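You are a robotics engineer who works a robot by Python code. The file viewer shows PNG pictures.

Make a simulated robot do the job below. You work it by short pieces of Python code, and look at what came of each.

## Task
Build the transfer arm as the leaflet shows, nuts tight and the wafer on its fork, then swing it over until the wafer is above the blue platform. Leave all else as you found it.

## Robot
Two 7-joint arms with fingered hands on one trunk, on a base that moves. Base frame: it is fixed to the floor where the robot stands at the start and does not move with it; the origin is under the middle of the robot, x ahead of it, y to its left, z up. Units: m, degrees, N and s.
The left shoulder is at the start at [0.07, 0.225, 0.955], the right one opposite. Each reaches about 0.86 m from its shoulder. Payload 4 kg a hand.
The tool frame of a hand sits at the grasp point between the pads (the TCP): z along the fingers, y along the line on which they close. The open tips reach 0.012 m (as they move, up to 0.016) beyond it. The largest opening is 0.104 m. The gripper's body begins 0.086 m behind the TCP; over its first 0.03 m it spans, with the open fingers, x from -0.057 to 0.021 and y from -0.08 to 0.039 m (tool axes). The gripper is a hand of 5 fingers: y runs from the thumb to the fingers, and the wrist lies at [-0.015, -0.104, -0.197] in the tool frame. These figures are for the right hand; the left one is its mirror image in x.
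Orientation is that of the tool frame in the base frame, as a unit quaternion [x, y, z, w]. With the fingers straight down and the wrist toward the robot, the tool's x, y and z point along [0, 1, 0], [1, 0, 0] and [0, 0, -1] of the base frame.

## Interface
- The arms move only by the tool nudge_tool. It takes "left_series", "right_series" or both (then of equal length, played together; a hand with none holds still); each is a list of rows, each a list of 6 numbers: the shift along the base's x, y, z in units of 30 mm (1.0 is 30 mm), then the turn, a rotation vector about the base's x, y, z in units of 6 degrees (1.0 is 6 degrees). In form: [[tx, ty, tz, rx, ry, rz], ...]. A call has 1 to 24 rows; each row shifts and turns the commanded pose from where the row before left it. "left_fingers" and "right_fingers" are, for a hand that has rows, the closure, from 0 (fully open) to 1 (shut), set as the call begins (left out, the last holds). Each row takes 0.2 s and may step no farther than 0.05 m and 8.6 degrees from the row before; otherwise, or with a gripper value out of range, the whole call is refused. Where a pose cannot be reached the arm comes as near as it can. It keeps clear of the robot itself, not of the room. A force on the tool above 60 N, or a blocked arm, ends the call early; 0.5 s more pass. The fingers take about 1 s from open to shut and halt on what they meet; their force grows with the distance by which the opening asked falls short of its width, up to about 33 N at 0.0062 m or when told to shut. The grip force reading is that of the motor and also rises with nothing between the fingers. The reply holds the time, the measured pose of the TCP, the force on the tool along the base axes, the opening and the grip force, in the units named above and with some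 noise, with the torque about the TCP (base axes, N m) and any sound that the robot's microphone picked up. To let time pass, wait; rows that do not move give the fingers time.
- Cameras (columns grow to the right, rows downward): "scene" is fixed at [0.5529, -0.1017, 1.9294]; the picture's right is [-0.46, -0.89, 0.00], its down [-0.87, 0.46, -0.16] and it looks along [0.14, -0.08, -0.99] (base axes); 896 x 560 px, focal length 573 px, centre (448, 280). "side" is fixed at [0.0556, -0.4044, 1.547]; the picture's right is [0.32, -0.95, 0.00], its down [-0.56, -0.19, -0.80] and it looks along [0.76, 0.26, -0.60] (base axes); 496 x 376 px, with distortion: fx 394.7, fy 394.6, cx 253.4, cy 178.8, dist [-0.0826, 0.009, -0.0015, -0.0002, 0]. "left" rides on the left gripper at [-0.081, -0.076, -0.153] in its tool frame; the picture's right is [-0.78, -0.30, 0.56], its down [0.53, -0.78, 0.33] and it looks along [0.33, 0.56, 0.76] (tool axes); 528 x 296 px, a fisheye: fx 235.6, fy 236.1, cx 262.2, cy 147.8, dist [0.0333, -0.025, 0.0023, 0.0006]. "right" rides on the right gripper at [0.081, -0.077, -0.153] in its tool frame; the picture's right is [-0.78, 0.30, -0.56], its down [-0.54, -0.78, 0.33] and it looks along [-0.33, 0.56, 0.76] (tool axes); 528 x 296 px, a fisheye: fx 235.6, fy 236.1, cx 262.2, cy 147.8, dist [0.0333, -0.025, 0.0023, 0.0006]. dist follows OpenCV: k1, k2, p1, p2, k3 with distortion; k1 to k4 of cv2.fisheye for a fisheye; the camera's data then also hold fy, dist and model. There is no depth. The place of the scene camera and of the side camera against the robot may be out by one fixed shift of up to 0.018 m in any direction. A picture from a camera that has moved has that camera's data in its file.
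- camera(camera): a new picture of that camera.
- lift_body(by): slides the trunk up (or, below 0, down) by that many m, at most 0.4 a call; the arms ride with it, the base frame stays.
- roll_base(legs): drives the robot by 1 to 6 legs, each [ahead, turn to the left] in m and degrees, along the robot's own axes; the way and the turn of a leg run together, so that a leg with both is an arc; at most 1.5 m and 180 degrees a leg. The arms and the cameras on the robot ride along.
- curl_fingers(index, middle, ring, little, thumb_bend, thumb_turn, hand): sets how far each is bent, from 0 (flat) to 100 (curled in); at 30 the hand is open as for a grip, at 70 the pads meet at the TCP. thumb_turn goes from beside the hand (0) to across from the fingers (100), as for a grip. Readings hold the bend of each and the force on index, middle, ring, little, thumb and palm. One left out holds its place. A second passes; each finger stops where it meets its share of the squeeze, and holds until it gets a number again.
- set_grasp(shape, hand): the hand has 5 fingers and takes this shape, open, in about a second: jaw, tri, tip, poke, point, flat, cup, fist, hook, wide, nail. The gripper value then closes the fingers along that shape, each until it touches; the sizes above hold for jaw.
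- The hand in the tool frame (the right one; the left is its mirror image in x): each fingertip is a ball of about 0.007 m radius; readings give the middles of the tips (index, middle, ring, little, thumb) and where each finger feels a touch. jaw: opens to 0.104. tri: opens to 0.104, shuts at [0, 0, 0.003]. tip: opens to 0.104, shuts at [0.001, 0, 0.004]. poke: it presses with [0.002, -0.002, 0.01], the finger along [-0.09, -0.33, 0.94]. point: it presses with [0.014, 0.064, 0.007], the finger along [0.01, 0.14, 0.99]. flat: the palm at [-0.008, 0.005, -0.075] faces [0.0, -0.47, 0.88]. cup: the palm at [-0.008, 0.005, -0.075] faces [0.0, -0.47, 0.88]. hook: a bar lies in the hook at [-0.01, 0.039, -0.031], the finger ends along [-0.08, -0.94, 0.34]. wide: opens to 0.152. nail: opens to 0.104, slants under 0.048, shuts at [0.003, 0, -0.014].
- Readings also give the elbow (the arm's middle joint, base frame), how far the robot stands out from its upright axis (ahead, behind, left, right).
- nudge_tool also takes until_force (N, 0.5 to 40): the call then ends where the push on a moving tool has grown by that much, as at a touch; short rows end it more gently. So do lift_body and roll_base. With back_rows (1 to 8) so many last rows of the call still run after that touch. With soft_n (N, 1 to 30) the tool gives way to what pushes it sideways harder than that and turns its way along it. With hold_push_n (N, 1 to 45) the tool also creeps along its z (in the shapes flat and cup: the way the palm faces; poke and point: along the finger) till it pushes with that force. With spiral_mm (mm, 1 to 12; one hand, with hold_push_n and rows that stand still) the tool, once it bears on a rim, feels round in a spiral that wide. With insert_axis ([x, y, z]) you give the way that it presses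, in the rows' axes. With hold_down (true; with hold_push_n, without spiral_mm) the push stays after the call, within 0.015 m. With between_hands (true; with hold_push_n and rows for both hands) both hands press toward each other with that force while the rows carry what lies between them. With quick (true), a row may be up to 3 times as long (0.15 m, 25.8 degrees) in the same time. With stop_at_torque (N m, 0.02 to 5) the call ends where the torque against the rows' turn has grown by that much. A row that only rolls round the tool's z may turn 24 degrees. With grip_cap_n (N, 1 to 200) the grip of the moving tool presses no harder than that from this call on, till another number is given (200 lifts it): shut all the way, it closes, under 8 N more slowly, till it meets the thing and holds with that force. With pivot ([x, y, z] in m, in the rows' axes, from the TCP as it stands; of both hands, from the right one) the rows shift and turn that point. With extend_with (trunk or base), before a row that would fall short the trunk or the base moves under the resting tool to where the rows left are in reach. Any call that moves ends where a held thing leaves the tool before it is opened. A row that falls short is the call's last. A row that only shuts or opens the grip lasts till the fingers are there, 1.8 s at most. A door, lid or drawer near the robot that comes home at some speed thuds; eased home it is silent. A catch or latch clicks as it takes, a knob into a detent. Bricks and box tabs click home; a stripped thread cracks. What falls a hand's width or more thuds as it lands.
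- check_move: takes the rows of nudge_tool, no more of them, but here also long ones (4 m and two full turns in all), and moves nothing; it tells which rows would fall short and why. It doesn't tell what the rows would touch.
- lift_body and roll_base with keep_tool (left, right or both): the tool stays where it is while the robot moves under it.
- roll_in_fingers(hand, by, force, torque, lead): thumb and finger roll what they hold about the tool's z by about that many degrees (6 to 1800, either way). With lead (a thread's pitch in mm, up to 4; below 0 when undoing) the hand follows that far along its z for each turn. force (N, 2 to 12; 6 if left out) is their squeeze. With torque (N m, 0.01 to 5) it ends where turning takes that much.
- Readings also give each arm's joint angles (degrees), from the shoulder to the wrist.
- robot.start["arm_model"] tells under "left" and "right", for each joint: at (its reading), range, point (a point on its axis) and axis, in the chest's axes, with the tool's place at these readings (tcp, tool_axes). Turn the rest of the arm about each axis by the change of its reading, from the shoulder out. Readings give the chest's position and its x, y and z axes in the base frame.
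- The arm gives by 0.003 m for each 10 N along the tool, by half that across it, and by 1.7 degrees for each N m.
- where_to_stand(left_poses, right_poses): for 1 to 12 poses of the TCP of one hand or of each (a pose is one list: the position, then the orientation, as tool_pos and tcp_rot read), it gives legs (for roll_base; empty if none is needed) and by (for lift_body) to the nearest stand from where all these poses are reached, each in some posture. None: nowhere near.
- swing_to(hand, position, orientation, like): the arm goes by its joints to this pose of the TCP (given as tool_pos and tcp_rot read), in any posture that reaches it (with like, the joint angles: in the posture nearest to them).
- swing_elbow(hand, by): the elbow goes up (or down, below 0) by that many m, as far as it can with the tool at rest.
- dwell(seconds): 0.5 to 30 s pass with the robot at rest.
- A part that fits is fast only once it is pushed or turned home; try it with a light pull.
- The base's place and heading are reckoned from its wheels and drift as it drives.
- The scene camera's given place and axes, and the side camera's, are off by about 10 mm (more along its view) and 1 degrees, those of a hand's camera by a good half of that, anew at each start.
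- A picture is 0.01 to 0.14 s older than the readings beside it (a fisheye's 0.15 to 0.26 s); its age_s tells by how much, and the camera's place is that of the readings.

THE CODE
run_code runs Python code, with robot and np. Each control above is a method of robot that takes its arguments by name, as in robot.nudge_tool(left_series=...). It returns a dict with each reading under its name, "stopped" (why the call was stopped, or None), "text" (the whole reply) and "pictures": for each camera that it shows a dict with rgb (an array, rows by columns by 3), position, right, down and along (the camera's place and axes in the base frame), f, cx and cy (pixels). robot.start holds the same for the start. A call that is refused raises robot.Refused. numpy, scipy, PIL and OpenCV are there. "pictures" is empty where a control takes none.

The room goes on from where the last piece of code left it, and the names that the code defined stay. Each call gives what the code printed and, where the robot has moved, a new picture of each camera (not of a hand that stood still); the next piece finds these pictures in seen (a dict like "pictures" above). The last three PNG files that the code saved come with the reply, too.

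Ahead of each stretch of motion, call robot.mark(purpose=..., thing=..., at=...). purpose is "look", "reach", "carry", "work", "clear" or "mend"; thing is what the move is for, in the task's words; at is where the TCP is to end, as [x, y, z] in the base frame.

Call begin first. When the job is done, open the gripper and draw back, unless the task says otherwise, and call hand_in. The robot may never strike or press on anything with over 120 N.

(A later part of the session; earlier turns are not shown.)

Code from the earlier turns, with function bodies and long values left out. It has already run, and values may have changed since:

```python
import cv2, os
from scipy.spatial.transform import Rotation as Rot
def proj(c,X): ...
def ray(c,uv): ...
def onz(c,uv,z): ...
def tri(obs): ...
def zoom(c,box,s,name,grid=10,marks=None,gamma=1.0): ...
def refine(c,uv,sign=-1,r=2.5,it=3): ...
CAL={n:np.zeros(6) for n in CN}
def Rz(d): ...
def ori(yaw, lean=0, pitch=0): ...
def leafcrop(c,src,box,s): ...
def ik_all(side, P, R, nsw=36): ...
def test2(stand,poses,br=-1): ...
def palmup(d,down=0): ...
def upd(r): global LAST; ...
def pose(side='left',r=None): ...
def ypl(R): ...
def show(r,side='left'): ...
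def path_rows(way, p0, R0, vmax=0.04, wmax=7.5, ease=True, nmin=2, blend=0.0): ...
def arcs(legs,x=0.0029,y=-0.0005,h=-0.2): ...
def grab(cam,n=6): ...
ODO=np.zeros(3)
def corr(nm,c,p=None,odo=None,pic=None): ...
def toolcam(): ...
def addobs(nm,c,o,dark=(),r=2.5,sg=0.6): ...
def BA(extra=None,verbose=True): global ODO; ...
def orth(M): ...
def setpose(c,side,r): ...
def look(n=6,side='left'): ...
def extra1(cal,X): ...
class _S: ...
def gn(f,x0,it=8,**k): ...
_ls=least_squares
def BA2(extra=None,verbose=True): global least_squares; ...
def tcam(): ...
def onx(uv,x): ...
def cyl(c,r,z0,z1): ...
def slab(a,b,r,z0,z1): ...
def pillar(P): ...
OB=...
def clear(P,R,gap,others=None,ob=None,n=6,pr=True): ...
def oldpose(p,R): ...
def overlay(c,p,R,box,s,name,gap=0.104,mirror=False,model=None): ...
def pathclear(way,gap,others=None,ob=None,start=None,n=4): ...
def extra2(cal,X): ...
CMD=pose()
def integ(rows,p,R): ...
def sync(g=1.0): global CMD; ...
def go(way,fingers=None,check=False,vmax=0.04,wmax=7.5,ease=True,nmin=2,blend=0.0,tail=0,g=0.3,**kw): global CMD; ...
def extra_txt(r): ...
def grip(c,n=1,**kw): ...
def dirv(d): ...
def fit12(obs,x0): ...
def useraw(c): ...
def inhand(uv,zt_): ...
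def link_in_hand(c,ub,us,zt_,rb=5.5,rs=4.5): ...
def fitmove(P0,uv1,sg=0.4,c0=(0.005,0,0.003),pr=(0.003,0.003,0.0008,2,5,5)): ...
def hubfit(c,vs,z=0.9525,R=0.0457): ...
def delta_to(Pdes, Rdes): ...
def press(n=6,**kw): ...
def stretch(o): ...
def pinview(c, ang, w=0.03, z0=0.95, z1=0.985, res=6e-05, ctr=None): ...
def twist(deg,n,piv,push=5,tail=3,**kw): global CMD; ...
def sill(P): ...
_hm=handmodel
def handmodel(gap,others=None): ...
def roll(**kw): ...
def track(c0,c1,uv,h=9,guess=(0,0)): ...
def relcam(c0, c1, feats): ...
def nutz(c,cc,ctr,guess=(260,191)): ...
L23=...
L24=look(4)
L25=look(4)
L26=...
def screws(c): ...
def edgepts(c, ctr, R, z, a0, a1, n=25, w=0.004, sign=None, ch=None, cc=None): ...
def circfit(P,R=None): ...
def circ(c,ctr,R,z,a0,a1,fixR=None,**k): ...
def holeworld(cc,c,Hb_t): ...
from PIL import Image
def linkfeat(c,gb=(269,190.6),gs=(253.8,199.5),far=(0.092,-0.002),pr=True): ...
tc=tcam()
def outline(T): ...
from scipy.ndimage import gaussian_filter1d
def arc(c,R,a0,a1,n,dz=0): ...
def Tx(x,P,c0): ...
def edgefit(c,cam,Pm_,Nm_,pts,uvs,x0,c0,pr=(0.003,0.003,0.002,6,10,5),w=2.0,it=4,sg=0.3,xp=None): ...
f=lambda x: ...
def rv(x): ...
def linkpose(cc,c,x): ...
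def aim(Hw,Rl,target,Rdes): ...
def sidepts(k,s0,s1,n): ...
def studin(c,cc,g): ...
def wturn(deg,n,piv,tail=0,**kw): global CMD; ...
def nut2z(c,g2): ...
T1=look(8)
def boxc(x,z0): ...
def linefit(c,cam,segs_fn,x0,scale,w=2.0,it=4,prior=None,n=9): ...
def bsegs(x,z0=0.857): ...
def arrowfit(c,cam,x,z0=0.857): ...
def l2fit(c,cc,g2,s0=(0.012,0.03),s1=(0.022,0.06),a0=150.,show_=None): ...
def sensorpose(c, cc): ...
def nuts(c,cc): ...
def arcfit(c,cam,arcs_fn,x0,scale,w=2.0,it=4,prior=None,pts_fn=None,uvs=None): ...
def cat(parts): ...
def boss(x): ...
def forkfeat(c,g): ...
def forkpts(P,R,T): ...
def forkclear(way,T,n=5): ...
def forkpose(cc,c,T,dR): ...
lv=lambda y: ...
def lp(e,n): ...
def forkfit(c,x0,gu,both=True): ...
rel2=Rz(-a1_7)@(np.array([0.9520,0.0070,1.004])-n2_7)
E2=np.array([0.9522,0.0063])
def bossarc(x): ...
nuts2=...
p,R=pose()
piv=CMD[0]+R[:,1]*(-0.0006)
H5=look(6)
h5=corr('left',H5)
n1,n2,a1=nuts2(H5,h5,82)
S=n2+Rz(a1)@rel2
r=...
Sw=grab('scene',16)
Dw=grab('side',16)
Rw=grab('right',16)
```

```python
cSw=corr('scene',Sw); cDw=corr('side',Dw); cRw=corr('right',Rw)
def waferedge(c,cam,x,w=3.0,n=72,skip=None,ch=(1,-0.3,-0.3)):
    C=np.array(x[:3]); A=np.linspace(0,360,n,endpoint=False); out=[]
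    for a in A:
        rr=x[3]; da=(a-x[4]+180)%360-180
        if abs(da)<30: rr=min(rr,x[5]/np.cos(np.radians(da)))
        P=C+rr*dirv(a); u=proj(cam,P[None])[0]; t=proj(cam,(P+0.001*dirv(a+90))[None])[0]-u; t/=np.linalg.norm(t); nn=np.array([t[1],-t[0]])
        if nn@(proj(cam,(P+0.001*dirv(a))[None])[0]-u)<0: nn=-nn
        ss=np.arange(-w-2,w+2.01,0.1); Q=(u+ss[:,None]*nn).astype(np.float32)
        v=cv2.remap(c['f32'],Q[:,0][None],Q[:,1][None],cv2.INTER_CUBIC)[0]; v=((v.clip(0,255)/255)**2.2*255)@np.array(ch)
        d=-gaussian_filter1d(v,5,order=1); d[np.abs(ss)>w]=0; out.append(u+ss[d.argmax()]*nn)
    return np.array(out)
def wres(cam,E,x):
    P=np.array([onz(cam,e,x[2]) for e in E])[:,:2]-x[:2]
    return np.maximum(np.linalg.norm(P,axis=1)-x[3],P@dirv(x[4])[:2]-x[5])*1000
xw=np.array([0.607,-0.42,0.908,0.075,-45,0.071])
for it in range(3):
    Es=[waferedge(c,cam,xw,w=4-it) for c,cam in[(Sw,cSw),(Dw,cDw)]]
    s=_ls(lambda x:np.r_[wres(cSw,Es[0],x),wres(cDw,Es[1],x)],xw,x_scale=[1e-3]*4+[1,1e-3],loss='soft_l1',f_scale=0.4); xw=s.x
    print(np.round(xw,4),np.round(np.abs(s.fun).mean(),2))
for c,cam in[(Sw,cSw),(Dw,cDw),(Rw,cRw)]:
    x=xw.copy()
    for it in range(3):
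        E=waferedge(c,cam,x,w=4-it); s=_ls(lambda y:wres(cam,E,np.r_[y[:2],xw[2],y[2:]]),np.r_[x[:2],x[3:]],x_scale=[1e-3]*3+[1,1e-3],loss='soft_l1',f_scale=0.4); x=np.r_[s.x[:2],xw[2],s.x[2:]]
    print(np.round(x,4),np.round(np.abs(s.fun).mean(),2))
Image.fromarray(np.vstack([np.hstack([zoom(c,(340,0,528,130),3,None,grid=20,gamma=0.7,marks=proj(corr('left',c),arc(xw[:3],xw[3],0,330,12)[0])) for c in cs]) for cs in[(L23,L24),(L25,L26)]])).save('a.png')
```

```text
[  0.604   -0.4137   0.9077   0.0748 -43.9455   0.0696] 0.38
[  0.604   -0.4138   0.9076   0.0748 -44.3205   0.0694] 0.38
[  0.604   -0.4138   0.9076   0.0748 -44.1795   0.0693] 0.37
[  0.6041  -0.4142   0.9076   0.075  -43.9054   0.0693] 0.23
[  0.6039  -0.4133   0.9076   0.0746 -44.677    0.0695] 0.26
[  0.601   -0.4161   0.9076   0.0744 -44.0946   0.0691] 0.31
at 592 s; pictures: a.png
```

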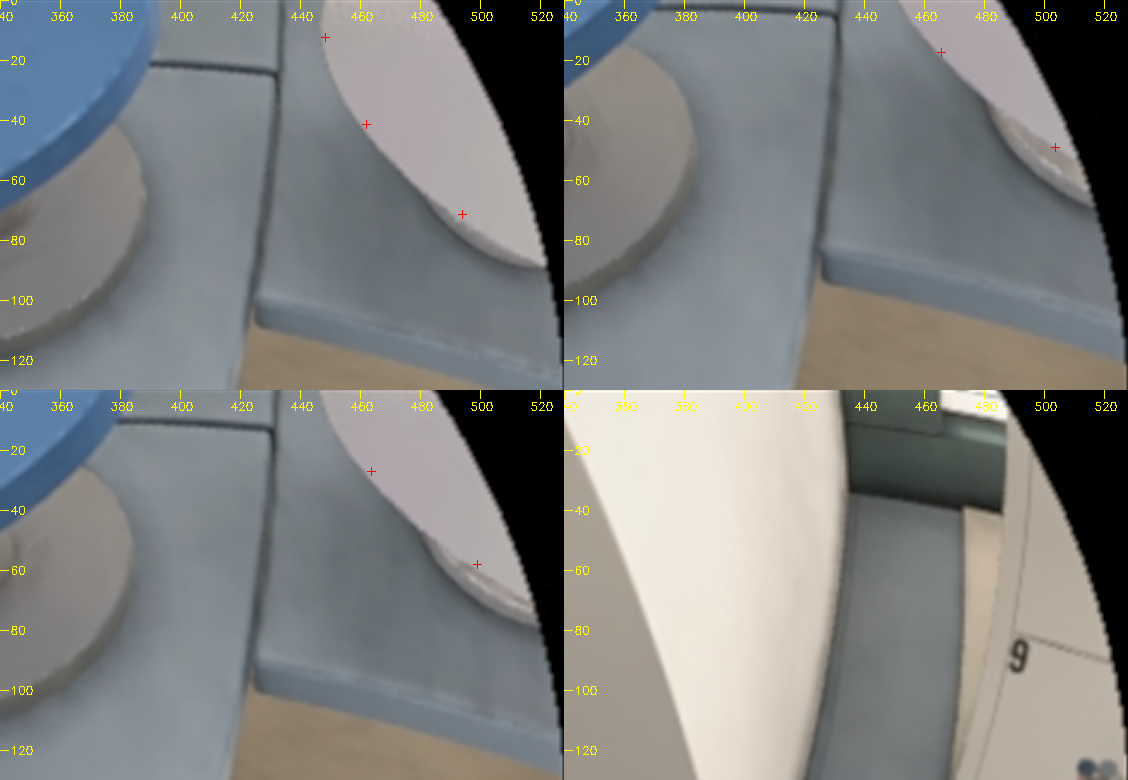

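```python
WC=xw[:3].copy(); aW=-44.1
for nm,u,z in [('leaflet bottom',(512,130),0.857),('leaflet bottom',(690,250),0.857),('rack corner',(660,340),0.90),('rack corner',(742,218),0.90),('counter corner',(527,282),0.857)]:
    P=onz(cSw,u,z); d=P-WC; print(nm,np.round(P,3),'along grip',round(d@dirv(aW),3),'tool x',round(d@dirv(aW+90),3))
P=tri([(cSw,(816,133)),(cRw,(219,226))]); print('leaflet top corner',P)
Rw0=ori(aW); Pw=WC+dirv(aW)*(xw[5]-xw[3])/2; Pw[2]=WC[2]-0.015
WF=np.array([*(E2+0.133*dirv(114.5)[:2]),0.987]); Rf0=ori(24.5)
p,R=pose()
way=[(p+[0,0,0.04],R),(np.array([0.76,-0.18,1.06]),ori(-22)),(Pw+[0.01,0.02,0.12],ori(-42)),(Pw+[0,0,0.06],Rw0)]
go(way,check=True)
go(way+[(Pw,Rw0),(Pw+[0,0,0.12],Rw0),(np.array([0.72,-0.15,1.06]),ori(-10)),(WF+[-0.02,-0.03,0.06],Rf0),(WF-[0,0,0.015],Rf0)],check=True)
test2((0.3173,-0.2123,-23.7,1.381),[('pick','left',Pw,Rw0),('hover','left',Pw+[0,0,0.1],Rw0),('put','left',WF-[0,0,0.015],Rf0)])
```

```text
leaflet bottom [ 0.936 -0.415  0.857] along grip 0.239 tool x 0.23
leaflet bottom [ 0.562 -0.599  0.857] along grip 0.099 tool x -0.162
rack corner [ 0.446 -0.443  0.9  ] along grip -0.093 tool x -0.131
rack corner [ 0.569 -0.695  0.9  ] along grip 0.171 tool x -0.226
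counter corner [ 0.653 -0.292  0.857] along grip -0.05 tool x 0.121
leaflet top corner (array([ 0.62313181, -0.71685583,  1.13976963]), [array([0. , 0.1]), array([-0., -0.])])
18 rows: every row is in reach
left fingertips at the last pose, as now bent (base frame): [[0.606, -0.431, 0.947], [0.618, -0.419, 0.948], [0.615, -0.392, 1.017], [0.622, -0.383, 1.022], [0.589, -0.398, 0.949]]
19 rows: left hand would fall short: row 13, 14, 15, 16, 17, 18 (row 13: joint 4 at its end (1 is at the shoulder); short by 0.009 m and 1.0 degrees; another posture of the arm reaches the last pose; with extend_with the robot looks for a place from which the rows are in reach)
left fingertips at the last pose, as now bent (base frame): [[0.915, 0.124, 0.966], [0.908, 0.14, 0.967], [0.882, 0.147, 1.036], [0.877, 0.157, 1.041], [0.878, 0.12, 0.968]]
pick       d=0.419 | n=24 mg=37 [24, 15, -83, 106, -7, -78, 66] elz=-0.29 | n=11 mg= 9 [-15, -8, -40, 106, 154, 63, -163] elz=-0.32 
hover      d=0.357 | n=24 mg=24 [5, 3, -58, 120, -16, -90, 34] elz=-0.33 | n=15 mg=15 [88, -3, -128, 120, -149, 75, -56] elz=-0.02 
put        d=0.409 | n=43 mg=36 [-9, 22, 32, 108, 9, -77, 25] elz=-0.30 | n=29 mg=11 [78, -6, 120, 108, 153, 54, 97] elz=-0.08
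at 592 s; pictures: scene, side
```

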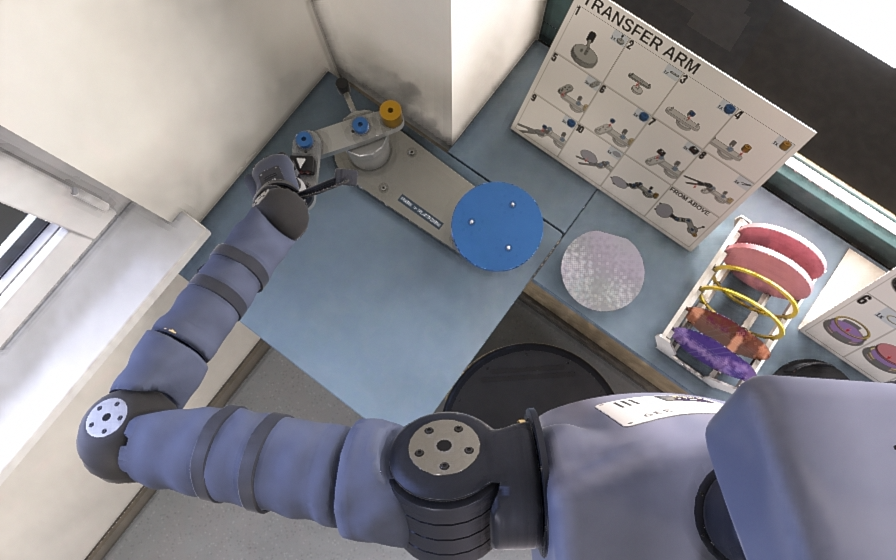

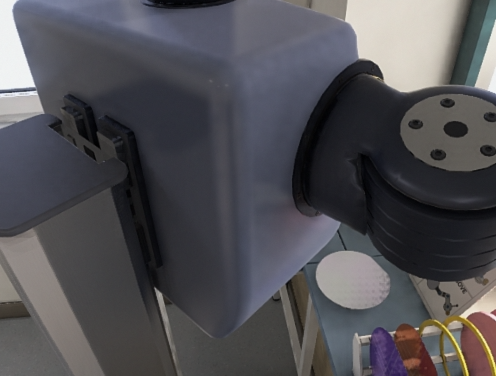

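```python
way=[(p+[0,0,0.035],R),(np.array([0.80,-0.2,1.04]),ori(-22)),(Pw+[0.02,0.025,0.115],ori(-42)),(Pw+[0,0,0.055],Rw0)]
back=[(Pw,Rw0),(Pw+[0.01,0.01,0.10],Rw0),(np.array([0.78,-0.25,1.03]),ori(-22)),(np.array([0.87,-0.03,1.04]),ori(8)),(WF+[0,0,0.03],Rf0),(WF-[0,0,0.015],Rf0)]
r1=go(way+back,check=True)
if 'every row' in r1['text']:
    r=grip(0.6,2)
    r=go([(CMD[0]+[0,0,0.03],CMD[1])],vmax=0.015,ease=False)
    robot.mark(purpose='reach',thing='wafer',at=[float(x) for x in Pw])
    r=go(way[1:],fingers=0.0,vmax=0.04,blend=0.8,tail=0)
    r=upd(robot.set_grasp(shape='wide',hand='left')); show(r); print(r['left_fingertips'],r['left_bend'])
    W1=look(10); w1=corr('left',W1)
    zoom(W1,(0,0,528,296),2.2,'a.png',grid=20,gamma=0.8,marks=proj(w1,arc(WC,0.075,0,345,24)[0]))
```

```text
19 rows: every row is in reach
left fingertips at the last pose, as now bent (base frame): [[0.914, 0.124, 0.966], [0.908, 0.14, 0.967], [0.882, 0.147, 1.036], [0.876, 0.157, 1.041], [0.878, 0.12, 0.968]]
t 593.6 stop: None | pos [0.9523 0.0053 1.0062] yaw/lean/pitch [-0.16 -0.    0.16] F [0.2, 0.0, -0.3] M [-0.03, -0.01, -0.04] gap 0.0409 grip 0.0
   q [42.1, 78.7, -68.3, 105.7, 35.5, -50.0, 72.6] elbow [0.6569, 0.2332, 1.3249] ff [0.1, 0.0, 0.0, 0.0, 0.1, 0.1] chest z 1.3816
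   tips [[-0.0075, 0.0268, 0.0033], [0.0086, 0.0277, 0.0032], [0.0248, -0.0087, -0.0565], [0.0362, -0.0075, -0.0621], [0.0, -0.0296, 0.003]]
   > left_mean force: [0.4, 0.04, 0.36]
   > left joints allow a turn about the tool's z of: [30.0, -130.0]
t 595.0 stop: None | pos [0.9524 0.0074 1.0371] yaw/lean/pitch [-0.16 -0.    0.16] F [-0.4, -0.7, 0.9] M [0.0, -0.01, -0.02] gap 0.0409 grip 0.0
   q [44.1, 81.0, -66.4, 108.5, 39.5, -52.7, 69.9] elbow [0.6512, 0.2384, 1.337] ff [0.0, 0.0, 0.1, 0.0, 0.0, 0.1] chest z 1.3816
   meas-cmd mm [-0.6  0.  -0. ] deg [ 0.    0.16 -0.65]
   > left joints allow a turn about the tool's z of: [30.0, -130.0]
t 599.0 stop: None | pos [ 0.6012 -0.416   0.9455] yaw/lean/pitch [-44.72  -0.24  -0.27] F [-0.3, -0.9, -0.4] M [0.01, 0.0, 0.02] gap 0.1028 grip 0.0
   q [40.8, 14.4, -93.3, 113.0, 4.2, -86.0, 76.7] elbow [0.69, -0.0604, 1.1337] ff [0.0, 0.1, 0.0, 0.0, 0.1, 0.0] chest z 1.3801
   meas-cmd mm [-0.8 -4.1 -2.1] deg [ 0.36  0.03 -0.62]
   > left joints allow a turn about the tool's z of: [80.0, -50.0]
t 599.9 stop: None | pos [ 0.6015 -0.4159  0.9457] yaw/lean/pitch [-44.72  -0.24  -0.27] F [0.1, -0.4, -0.3] M [0.02, 0.04, -0.04] gap 0.1511 grip 0.1
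   q [40.8, 14.5, -93.3, 113.1, 4.3, -86.0, 76.7] elbow [0.69, -0.0604, 1.1337] ff [0.0, 0.1, 0.1, 0.0, 0.1, 0.0] chest z 1.3801
[[-0.0059, 0.0814, -0.0143], [0.0116, 0.0821, -0.0115], [0.0278, 0.074, -0.0119], [0.0471, 0.0687, -0.0278], [-0.0001, -0.0837, -0.0147]] [14.0, 17.0, 20.0, 14.0, 0.0, 100.0]
at 600 s; pictures: scene, left, side, a.png
```

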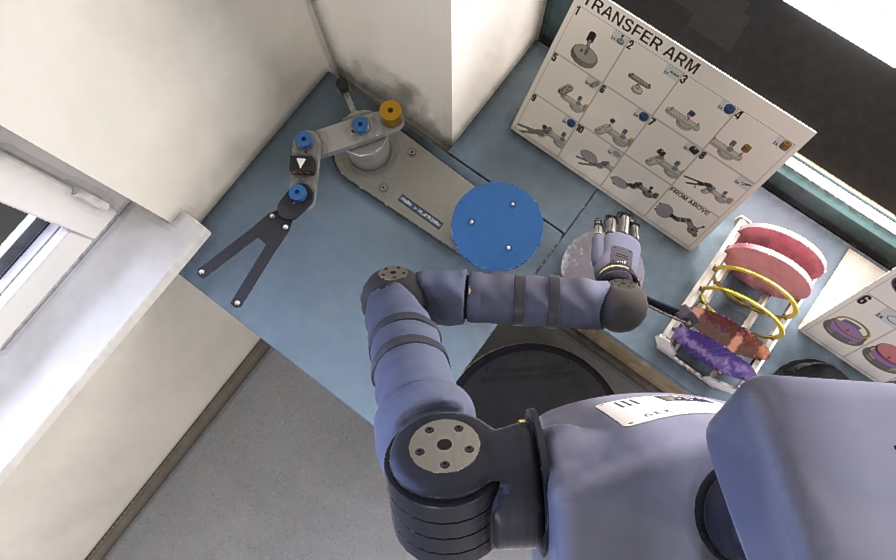

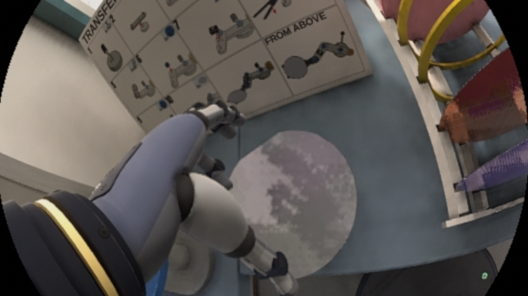

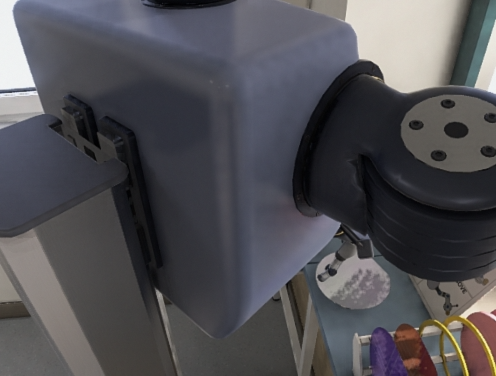

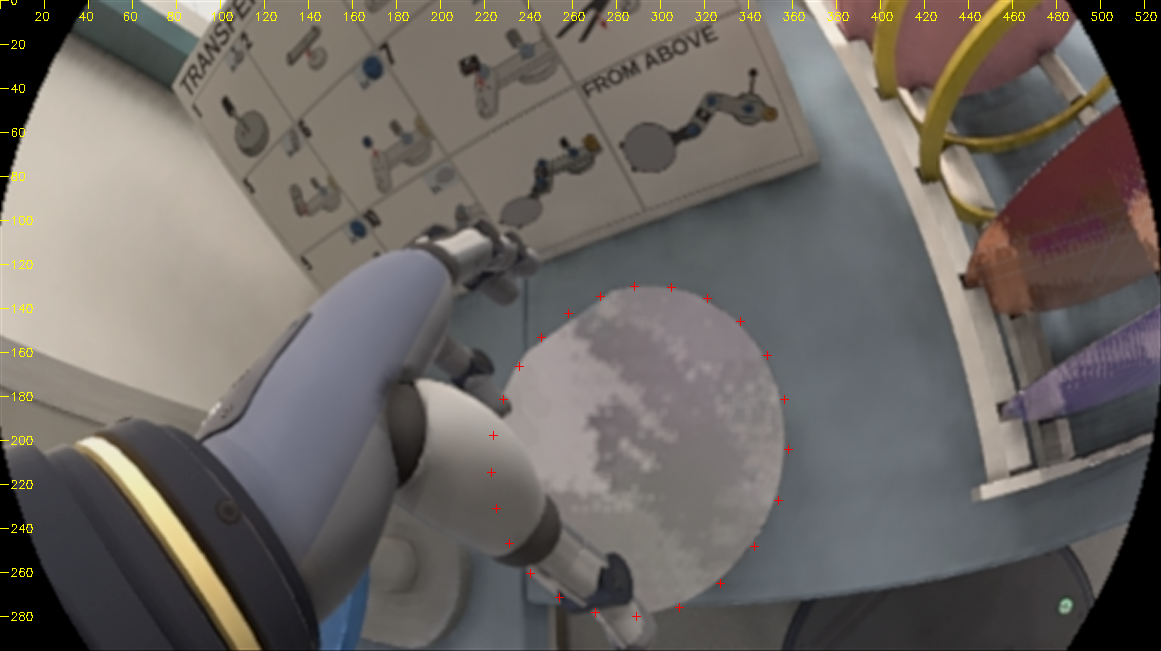

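```python
r=upd(robot.dwell(seconds=0.5)); print(r['left_fingertips'],r['left_bend'],r['left_finger_gap'])
W1=look(12); w1=corr('left',W1); D6=grab('side',12); cD6=corr('side',D6); S7=grab('scene',12); cS7=corr('scene',S7)
p,R=pose(); tips=np.array(r['left_fingertips'])
zoom(W1,(170,90,330,296),5,'a.png',grid=10,gamma=0.7,marks=proj(tc,tips))
zoom(D6,(295,215,395,315),10,'d.png',grid=10,gamma=0.6,marks=proj(cD6,p+tips@R.T))
zoom(S7,(560,190,680,330),7,'s.png',grid=10,gamma=0.7,marks=proj(cS7,p+tips@R.T))
```

```text
[[-0.0063, 0.083, -0.0133], [0.0107, 0.0828, -0.0125], [0.0262, 0.0842, -0.0171], [0.0458, 0.078, -0.0371], [0.0001, -0.0845, -0.015]] [14.0, 16.0, 13.0, 0.0, 0.0, 100.0] 0.1516
at 600 s; pictures: scene, side, a.png, d.png, s.png
```

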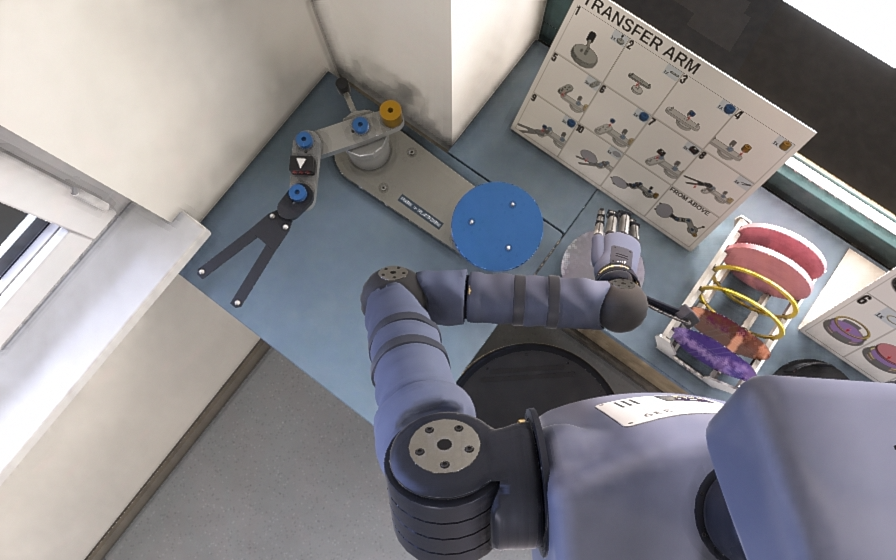

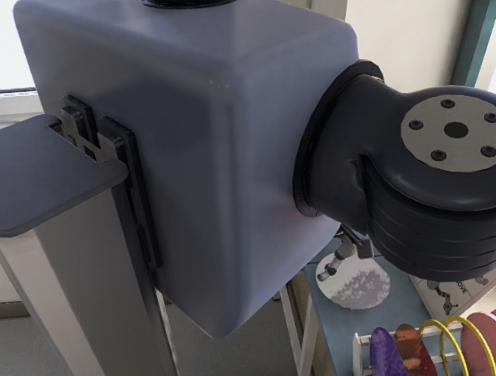

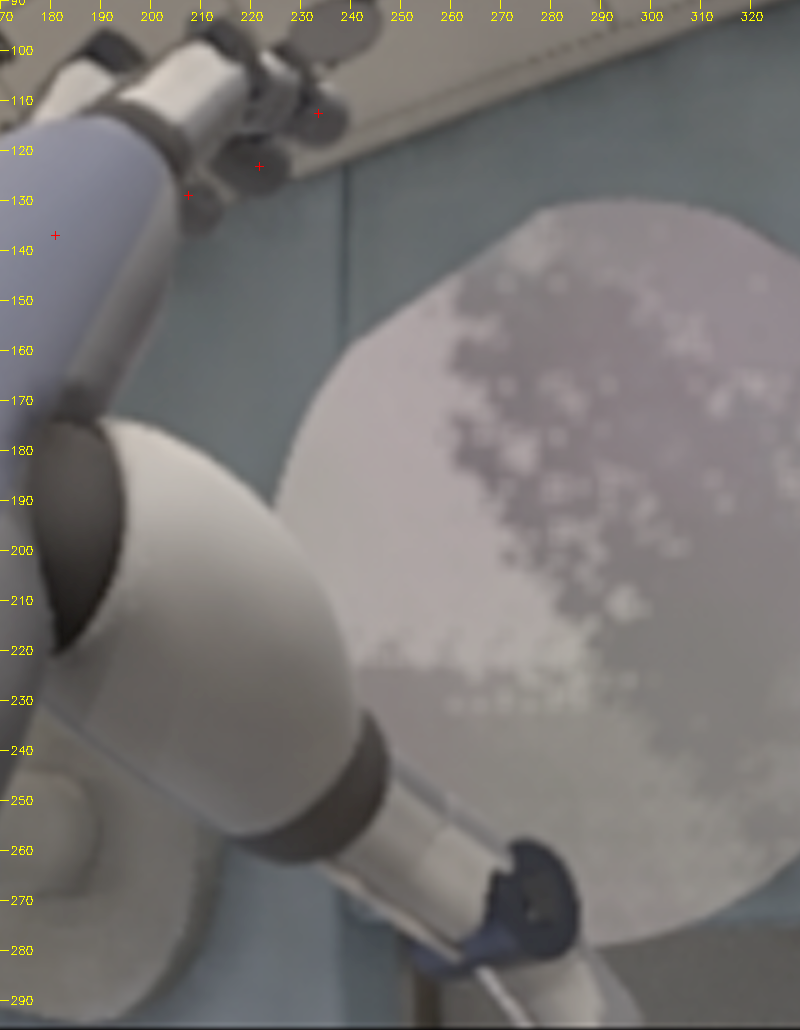

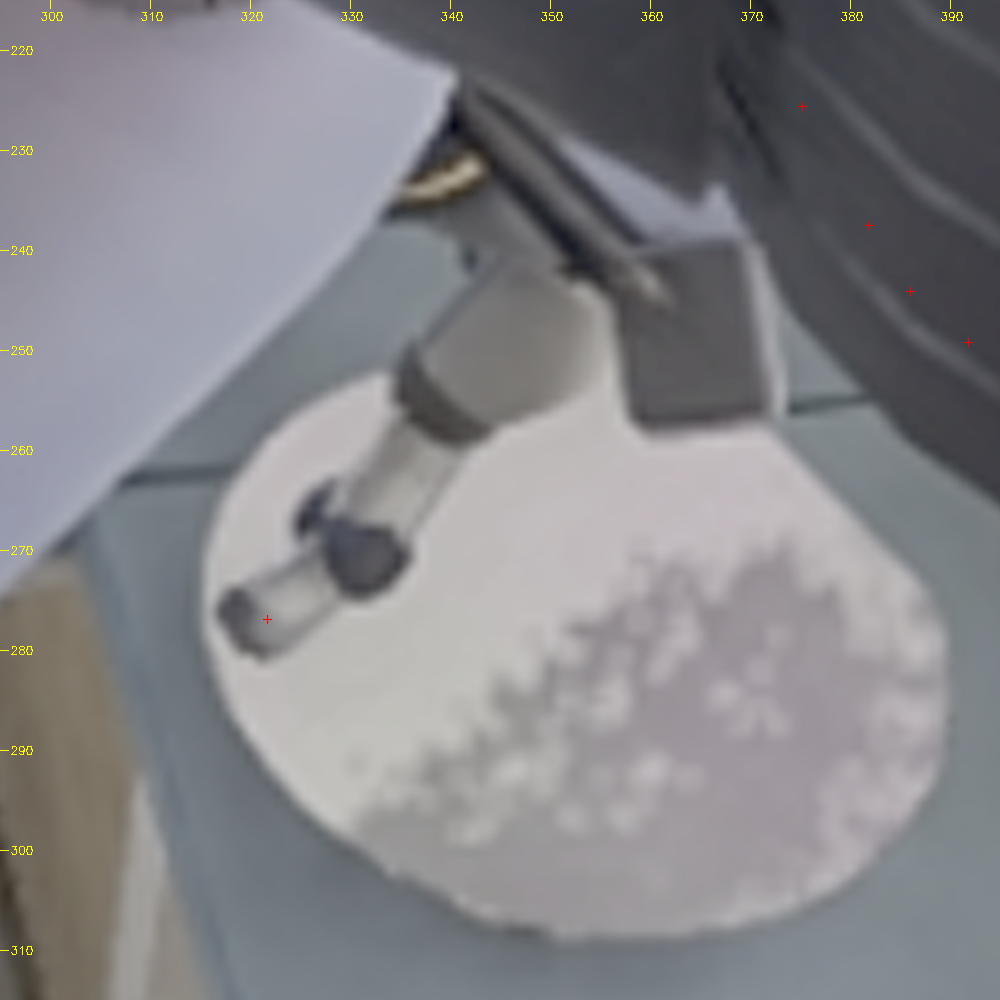

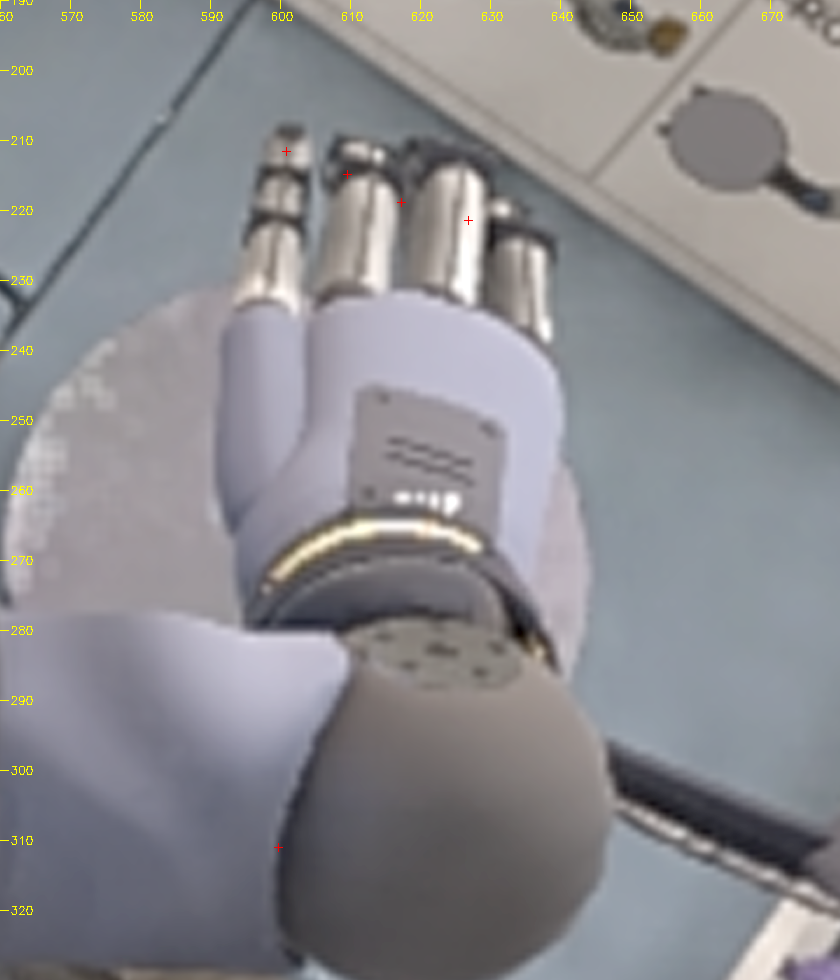

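```python
def onx(uv,x=0.0):
    d=ray(tc,uv); return tc['position']+d*(x-tc['position'][0])/d[0]
ip=onx((267.5,276)); mcp=onx((231,250)); print('IP',ip,'MCP',mcp,'tip',tips[4])
v=tips[4]-ip; print('slant from vertical',np.degrees(np.arctan2(-v[1],v[2])),np.linalg.norm(v))
o=R.T@(cD6['position']-p); d=R.T@ray(cD6,(328.8,268.8)); q=o-d*o[0]/d[0]; d=R.T@ray(cD6,(321.3,277.3)); q2=o-d*o[0]/d[0]; v=q2-q; print(q,q2,np.degrees(np.arctan2(-v[1],v[2])))
# counter edge, stand, fork
ce=np.array([onz(cSw,u,0.857) for u in [(534,284),(575,311),(615,338)]]); print('counter edge',ce,[(c_-WC)@dirv(116.1) for c_ in ce])
zoom(S7,(180,170,330,320),7,'s.png',grid=10,gamma=0.7)
pinsF=[refine(S7,u,1,3) for u in [(202,272.5),(236.5,302.5),(272.5,215),(286,226.5)]]
PP=np.array([onz(cS7,u,0.990) for u in pinsF]); print(PP)
s=_ls(lambda x:np.linalg.norm(PP[:,:2]-x[:2],axis=1)-x[2],[0.9,0.13,0.08]); print(s.x,s.fun); print(np.degrees(np.arctan2(*(PP[:2].mean(0)-PP[2:].mean(0))[1::-1])))
```

```text
IP [ 0.         -0.06735534 -0.02913157] MCP [ 0.         -0.04934033 -0.05688942] tip [ 0.0001 -0.0845 -0.015 ]
slant from vertical 50.502781669598825 0.022218254503942984
[ 0.         -0.07072063 -0.03054744] [ 0.         -0.08540125 -0.0144198 ] 42.310869471805894
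counter edge [[ 0.64299248 -0.30228038  0.857     ]
 [ 0.562251   -0.3454483   0.857     ]
 [ 0.48379631 -0.38620544  0.857     ]] [np.float64(0.08298634165824133), np.float64(0.07974169741889095), np.float64(0.077655958551824)]
[[0.90872616 0.20843898 0.99      ]
 [0.83279518 0.17623857 0.99      ]
 [0.94236226 0.0636587  0.99      ]
 [0.91401264 0.05107574 0.99      ]]
[0.89732221 0.12934628 0.07983821] [ 7.23993543e-05 -7.21562313e-05 -1.92329030e-04  1.92085907e-04]
113.0484527731365
at 600 s; pictures: s.png
```

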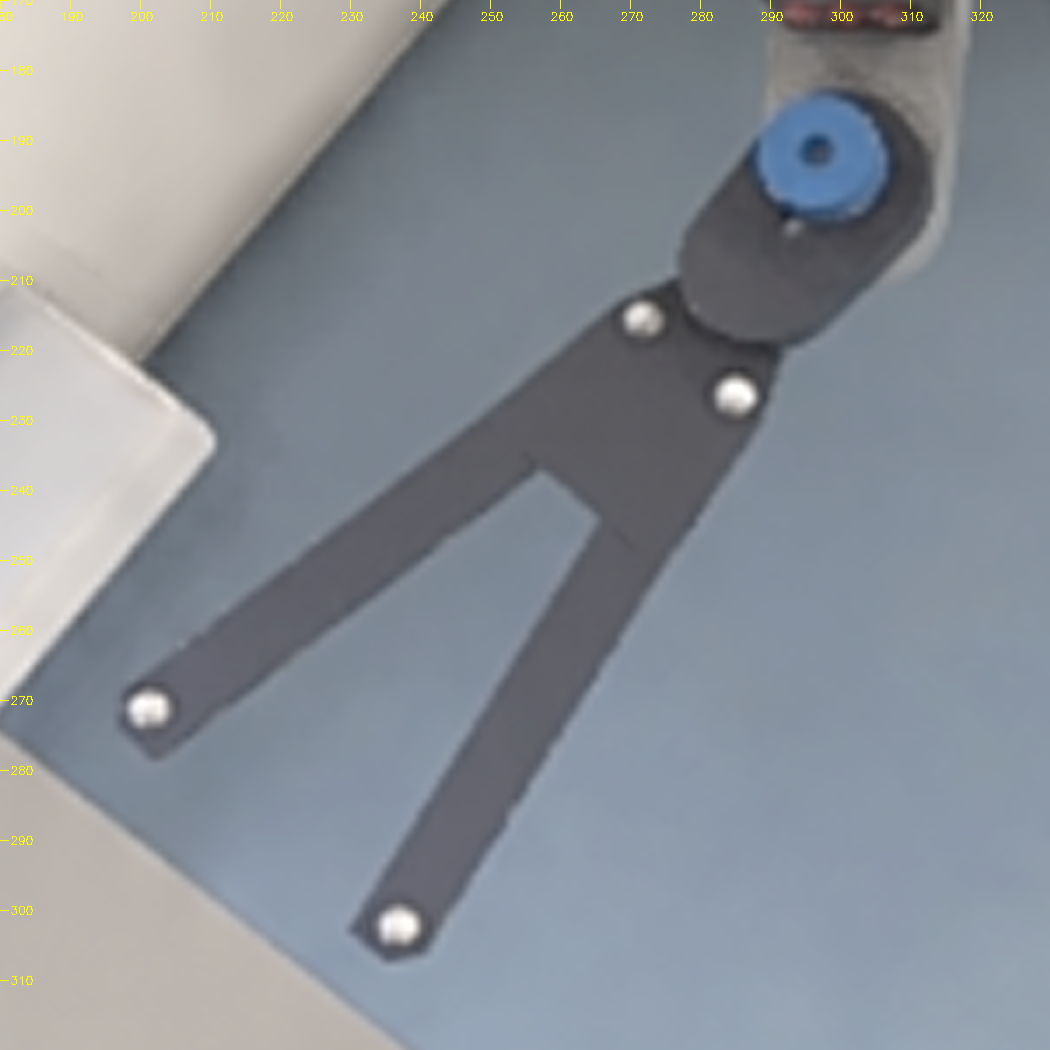

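```python
WF=np.array([0.8973,0.1293,0.9875]); AFk=113.0
for zc in (1.381,1.44,1.33):
  st=(0.3173,-0.2123,-23.7,zc); print('chest',zc)
  L=[]
  for d in (-50,-64,-80):
    L.append(('pick%d'%d,'left',WC-0.058*dirv(d),palmup(d)))
  L.append(('pre','left',WC-0.11*dirv(-64),palmup(-64)))
  for d in (-45,-57,-67):
    L.append(('put%d'%d,'left',WF+0.058*dirv(AFk),palmup(d,-3)))
  L.append(('post','left',WF+0.11*dirv(AFk),palmup(-62,-3)))
  L.append(('mid','left',np.array([0.72,-0.08,1.03]),palmup(-64)))
  test2(st,L)
print('ring DIP in tri',onx((206,171),0.025),'idx PIP/DIP',onx((235,125),-0.011),onx((252,140),-0.01),'mid',onx((230,153),0.009))
zoom(T1,(170,100,310,270),6,'a.png',grid=10,gamma=0.7)
```

```text
chest 1.381
pick-50    d=0.419 | n=21 mg=38 [-20, 16, -59, 106, -52, -43, -123] elz=-0.31 | n=20 mg=36 [-20, 16, -59, 106, 128, 43, 57] elz=-0.31 
pick-64    d=0.401 | n=20 mg=34 [-9, 28, -66, 110, -37, -38, -129] elz=-0.30 | n=18 mg=24 [11, 32, -90, 110, 140, 49, 72] elz=-0.28 
pick-80    d=0.398 | n=21 mg=34 [-29, 12, -27, 110, 34, -36, 131] elz=-0.29 | n=19 mg=23 [43, 34, -122, 110, 141, 43, 91] elz=-0.21 
pre        d=0.385 | n=23 mg=31 [-24, 31, -56, 113, -41, -30, -133] elz=-0.27 | n=21 mg=31 [-10, 36, -72, 113, 133, 39, 63] elz=-0.27 
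put-45     d=0.524 | n=31 mg=41 [-22, 29, 52, 78, 90, -74, 97] elz=-0.27 | n=33 mg=41 [-22, 29, 52, 78, -90, 74, -83] elz=-0.27 
put-57     d=0.558 | n=33 mg=39 [-25, 42, 41, 66, 106, -76, 85] elz=-0.22 | n=36 mg=39 [-25, 42, 41, 66, -74, 76, -95] elz=-0.22 
put-67     d=0.586 | n=27 mg=37 [-24, 53, 26, 55, 121, -78, 73] elz=-0.18 | n=31 mg=40 [-26, 56, 21, 55, -52, 75, -109] elz=-0.17 
post       d=0.596 | n=33 mg=36 [-30, 54, 28, 50, 128, -78, 69] elz=-0.17 | n=37 mg=36 [-30, 54, 28, 50, -52, 78, -111] elz=-0.17 
mid        d=0.314 | n=21 mg=15 [-40, 6, 35, 129, 74, -73, 112] elz=-0.26 | n=21 mg=15 [-40, 6, 35, 129, -106, 73, -68] elz=-0.26 
chest 1.44
pick-50    d=0.472 | n=21 mg=43 [6, 20, -91, 93, -51, -58, -91] elz=-0.31 | n=22 mg=41 [-10, 18, -70, 93, 122, 45, 77] elz=-0.32 
pick-64    d=0.456 | n=21 mg=47 [-10, 25, -65, 97, -46, -29, -119] elz=-0.30 | n=20 mg=33 [2, 28, -80, 97, 131, 37, 75] elz=-0.30 
pick-80    d=0.453 | n=22 mg=47 [12, 35, -85, 97, -38, -22, -114] elz=-0.28 | n=20 mg=32 [31, 33, -111, 97, 132, 34, 93] elz=-0.25 
pre        d=0.442 | n=21 mg=44 [-17, 30, -63, 100, -56, -27, -112] elz=-0.29 | n=20 mg=41 [-4, 33, -79, 100, 123, 37, 80] elz=-0.29 
put-45     d=0.559 | n=39 mg=46 [-20, 30, 45, 66, 95, -69, 87] elz=-0.27 | n=38 mg=46 [-20, 30, 45, 66, -85, 69, -93] elz=-0.27 
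put-57     d=0.592 | n=38 mg=44 [-22, 46, 26, 52, 118, -70, 72] elz=-0.22 | n=39 mg=44 [-22, 46, 26, 52, -62, 70, -108] elz=-0.22 
put-67     d=0.619 | n=35 mg=36 [-11, 53, 9, 38, 127, -78, 61] elz=-0.20 | n=35 mg=36 [-11, 53, 9, 38, -53, 78, -119] elz=-0.20 
post       d=0.628 | n=34 mg=28 [-12, 51, 21, 30, 119, -83, 59] elz=-0.20 | n=34 mg=28 [-12, 51, 21, 30, -61, 83, -121] elz=-0.20 
mid        d=0.362 | n=24 mg=25 [-40, 7, 30, 119, 75, -65, 103] elz=-0.26 | n=23 mg=25 [-40, 7, 30, 119, -105, 65, -77] elz=-0.26 
chest 1.33
pick-50    d=0.375 | n=22 mg=28 [-30, 11, -51, 116, -46, -42, -141] elz=-0.29 | n=20 mg=28 [-35, 7, -46, 116, 135, 37, 31] elz=-0.28 
pick-64    d=0.355 | n=21 mg=24 [-14, 28, -61, 120, -29, -43, -142] elz=-0.29 | n=18 mg=18 [15, 34, -93, 120, 146, 57, 67] elz=-0.28 
pick-80    d=0.352 | n=21 mg=23 [-35, 2, -19, 121, 32, -49, 124] elz=-0.28 | n=17 mg=17 [-37, -4, -15, 121, -147, 53, -63] elz=-0.27 
pre        d=0.337 | n=22 mg=20 [-30, 30, -51, 124, -31, -34, -149] elz=-0.26 | n=21 mg=20 [-17, 37, -65, 124, 141, 42, 49] elz=-0.27 
put-45     d=0.496 | n=45 mg=44 [-18, 101, -60, 86, -120, -52, 22] elz=0.04 | n=48 mg=39 [-27, 31, 54, 86, -87, 74, -75] elz=-0.25 
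put-57     d=0.533 | n=41 mg=36 [-28, 41, 48, 75, 104, -79, 93] elz=-0.22 | n=43 mg=36 [-28, 41, 48, 75, -76, 79, -87] elz=-0.22 
put-67     d=0.562 | n=32 mg=35 [-31, 53, 37, 65, 118, -80, 81] elz=-0.17 | n=34 mg=35 [-31, 53, 37, 65, -62, 80, -99] elz=-0.17 
post       d=0.572 | n=34 mg=32 [-34, 51, 44, 61, 117, -83, 80] elz=-0.17 | n=35 mg=32 [-34, 51, 44, 61, -63, 83, -100] elz=-0.17 
mid        d=0.276 | n=30 mg= 8 [-37, 5, 41, 136, 75, -81, 119] elz=-0.27 | n=30 mg= 8 [-37, 5, 41, 136, -105, 81, -61] elz=-0.27 
ring DIP in tri [ 0.025       0.02676646 -0.03337374] idx PIP/DIP [-0.011       0.05465909 -0.02687342] [-0.01       0.0499854 -0.0027628] mid [ 0.009       0.04253451 -0.01504497]
at 600 s; pictures: a.png
```

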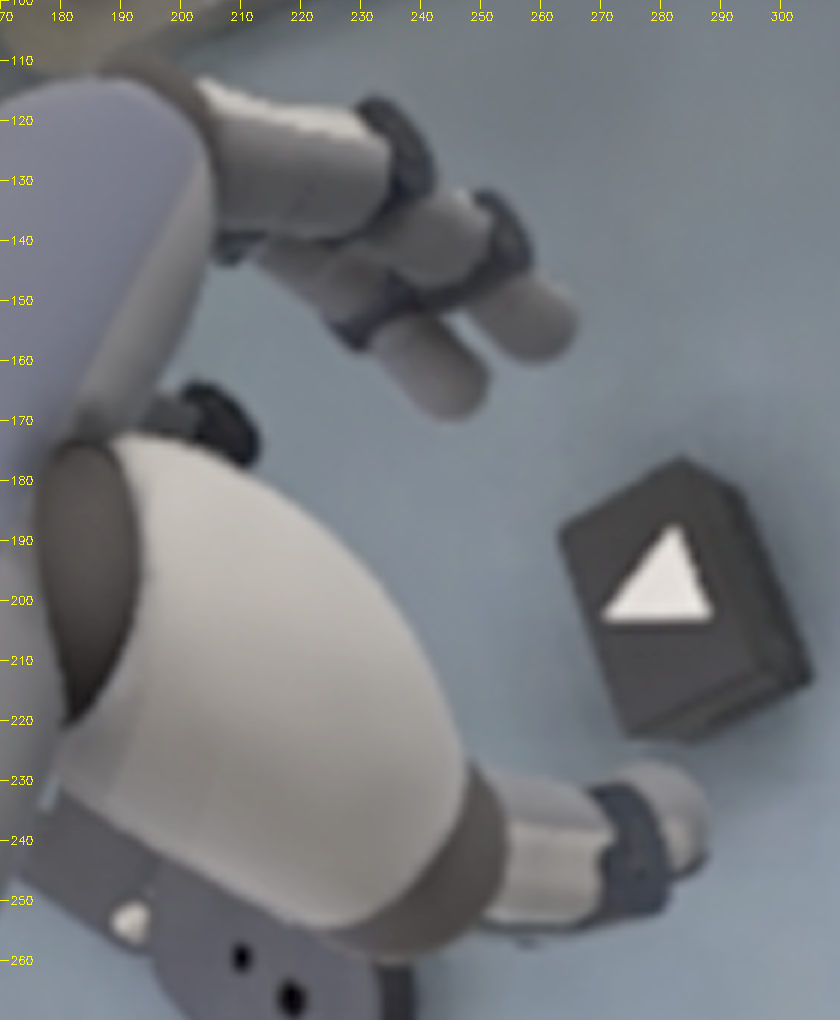

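```python
eu_=dirv(26.1); ev_=dirv(116.1)
def boxuv(u0,u1,v0,v1,z0,z1):
    def f(P):
        q=np.array([max(u0-P@eu_,P@eu_-u1),max(v0-P@ev_,P@ev_-v1),max(z0-P[2],P[2]-z1)])
        return np.linalg.norm(np.maximum(q,0))+min(q.max(),0)
    return f
vE=WC@ev_+0.081; print('counter edge v',vE,'u of wafer',WC@eu_)
OW=dict(OB); OW['table']=boxuv(0.455,1.04,-0.7,-0.22,0.5,0.857); OW['counter']=boxuv(-1,0.455,-1.2,vE,0.3,0.857)
OW['wafer']=cyl(WC,0.075,WC[2]-0.002,WC[2]); OW['stand']=cyl(WC,0.048,0.857,0.868); OW['rack']=boxuv(-0.2,0.215,-0.9,-0.585,0.857,1.02)
Ef=np.array([0.9522,0.0063]); fd=dirv(AFk); fn=dirv(AFk+90)
for k in(-1,1): OW['tine%d'%k]=slab(WF-0.03*fd+k*0.014*fn,WF+0.068*fd+k*0.042*fn,0.009,0.982,0.987); OW['pin%d'%k]=cyl(WF+0.068*fd+k*0.042*fn,0.0045,0.982,0.995)
OW['nut3']=cyl(Ef,0.014,0.99,1.01)
def trimodel(gap,others=None):
    if others!='tri': return _handmodel0(gap,others)
    m=[(n,np.array(c)+([-0.003,0,0] if n in('idxtip','idxDIP') else [-0.002,0,0] if n in ('midtip','midDIP') else 0),r) for n,c,r in _hm(gap,None) if not(n[:3] in('rin','lit') and 'MCP' not in n)]
    return m+[('ringPIP',(0.026,0.025,-0.036),0.011),('ringDIP',(0.025,0.002,-0.038),0.009),('litPIP',(0.041,0.012,-0.045),0.01)]
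if '_handmodel0' not in globals(): _handmodel0=handmodel
handmodel=trimodel
ha=np.array([0,0.6,0.8]); wt_=np.array([0.015,-0.104,-0.197])
def handR(head,elev,rollang):
    # hand axis at this heading and elevation below level; roll 0 = palm toward the robot as for a top grip
    R0=ori(head); Rp=Rot.from_rotvec(np.radians(53.13-elev)*dirv(head-90)).as_matrix()@R0
    return Rp@Rot.from_rotvec(np.radians(rollang)*ha).as_matrix()
for sg in(1,-1):
    Rm_=handR(-54,45,90*sg); print(sg,'camera side dz',(Rm_@[-1,0,0])[2])
print(np.round(handR(-64,36.87,180).T@palmup(-64),3))
dP=-64.; Rk=palmup(dP); Ppre=WC-0.10*dirv(dP)+[0,0,0.003]
p,R=pose(); w0=p+R@wt_; w1_=Ppre+Rk@wt_
```

```text
counter edge v -0.5563200391161884 u of wafer 0.36034530718558067
1 camera side dz -0.7071055179978271
-1 camera side dz 0.7071055179978271
[[ 1. -0.  0.]
 [ 0.  1. -0.]
 [-0.  0.  1.]]
at 600 s; pictures: none, as the robot has not moved
```

```python
def rollway(n=6,hump=0.05):
    out=[]
    for s in np.linspace(0,1,n+1)[1:]:
        Rr=handR(-44.7+(dP+44.7)*s,53.13+(36.87-53.13)*s,-180*s); w=w0+(w1_-w0)*s+[0,0,hump*np.sin(np.pi*s)]
        out.append((w-Rr@wt_,Rr))
    return out
wayA=rollway(6,0.04); print([np.round(a,3).tolist() for a,b in wayA])
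pathclear(wayA,0.03,'tri',OW); pathclear(wayA[:3],0.104,'tri',OW)
Ppk=WC-0.057*dirv(dP)-[0,0,0.001]
for dz in (0.004,0): clear(Ppk+[0,0,dz],Rk,0.026 if dz else 0.002,'tri',{k:v for k,v in OW.items() if k!='wafer'})
dQ=-64.; Rq=palmup(dQ,-3); Pq=WF-0.057*dirv(dQ)
clear(Pq,Rq,0.002,'tri',OW); clear(Pq,Rq,0.03,'tri',OW)
wayB=[(Ppk,Rk),(Ppk+[0,0,0.11],Rk),(np.array([0.74,-0.10,1.03]),palmup(-62)),(Pq+[0,0,0.04],Rq),(Pq,Rq),(Pq+0.05*fd,Rq)]
go(wayA,check=True)
def rows_direct(way,p0=None,R0=None):
    p0,R0=(CMD if p0 is None else (p0,R0)); rows=[]
    for P,R_ in way:
        rows.append([float(x) for x in np.r_[(P-p0)/0.03,np.degrees(Rot.from_matrix(R_@R0.T).as_rotvec())/6]]); p0,R0=P,R_
    return rows
print(robot.check_move(left_series=rows_direct(wayA+wayB))['text'])
```

```text
[[0.585, -0.414, 0.958], [0.574, -0.409, 0.969], [0.568, -0.399, 0.974], [0.565, -0.38, 0.967], [0.564, -0.355, 0.945], [0.56, -0.324, 0.911]]
[(-2.2, 'wafer', 'midDIP', [0.564, -0.359, 0.949]), (24.1, 'counter', 'midDIP', [0.561, -0.33, 0.918]), (43.6, 'stand', 'midtip', [0.562, -0.337, 0.925]), (69.5, 'platform', 'litMCP', [0.579, -0.412, 0.963])]
[(25.6, 'wafer', 'midtip', [0.568, -0.399, 0.974]), (59.3, 'rack', 'thtip', [0.57, -0.402, 0.972]), (60.3, 'platform', 'midPIP', [0.569, -0.401, 0.973]), (65.2, 'stand', 'midtip', [0.568, -0.399, 0.974])]
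[(3.4, 'counter', 'midPIP'), (13.0, 'stand', 'midDIP'), (75.6, 'table', 'idxMCP'), (97.4, 'platform', 'cam'), (105.8, 'rack', 'litPIP'), (110.4, 'plate', 'idxDIP')]
[(3.4, 'counter', 'midPIP'), (14.2, 'stand', 'midDIP'), (74.5, 'table', 'idxMCP'), (96.5, 'platform', 'cam'), (105.8, 'rack', 'litPIP'), (110.8, 'plate', 'idxDIP')]
[(8.9, 'tine1', 'midtip'), (14.4, 'tine-1', 'idxtip'), (14.6, 'pin1', 'ringDIP'), (27.4, 'pin-1', 'idxtip'), (70.6, 'wall', 'cam'), (78.6, 'table', 'midPIP')]
[(10.1, 'tine1', 'ringDIP'), (14.6, 'pin1', 'ringDIP'), (19.6, 'tine-1', 'idxtip'), (31.2, 'pin-1', 'idxtip'), (70.6, 'wall', 'cam'), (74.0, 'table', 'midPIP')]
24 rows: every row is in reach
left fingertips at the last pose, as now bent (base frame): [[0.559, -0.309, 0.828], [0.544, -0.317, 0.828], [0.528, -0.321, 0.827], [0.502, -0.31, 0.833], [0.552, -0.311, 0.995]]
every row is in reach
left fingertips at the last pose, as now bent (base frame): [[0.854, 0.238, 0.904], [0.839, 0.229, 0.904], [0.823, 0.226, 0.902], [0.797, 0.237, 0.907], [0.843, 0.244, 1.07]]
at 600 s; pictures: scene, side
```

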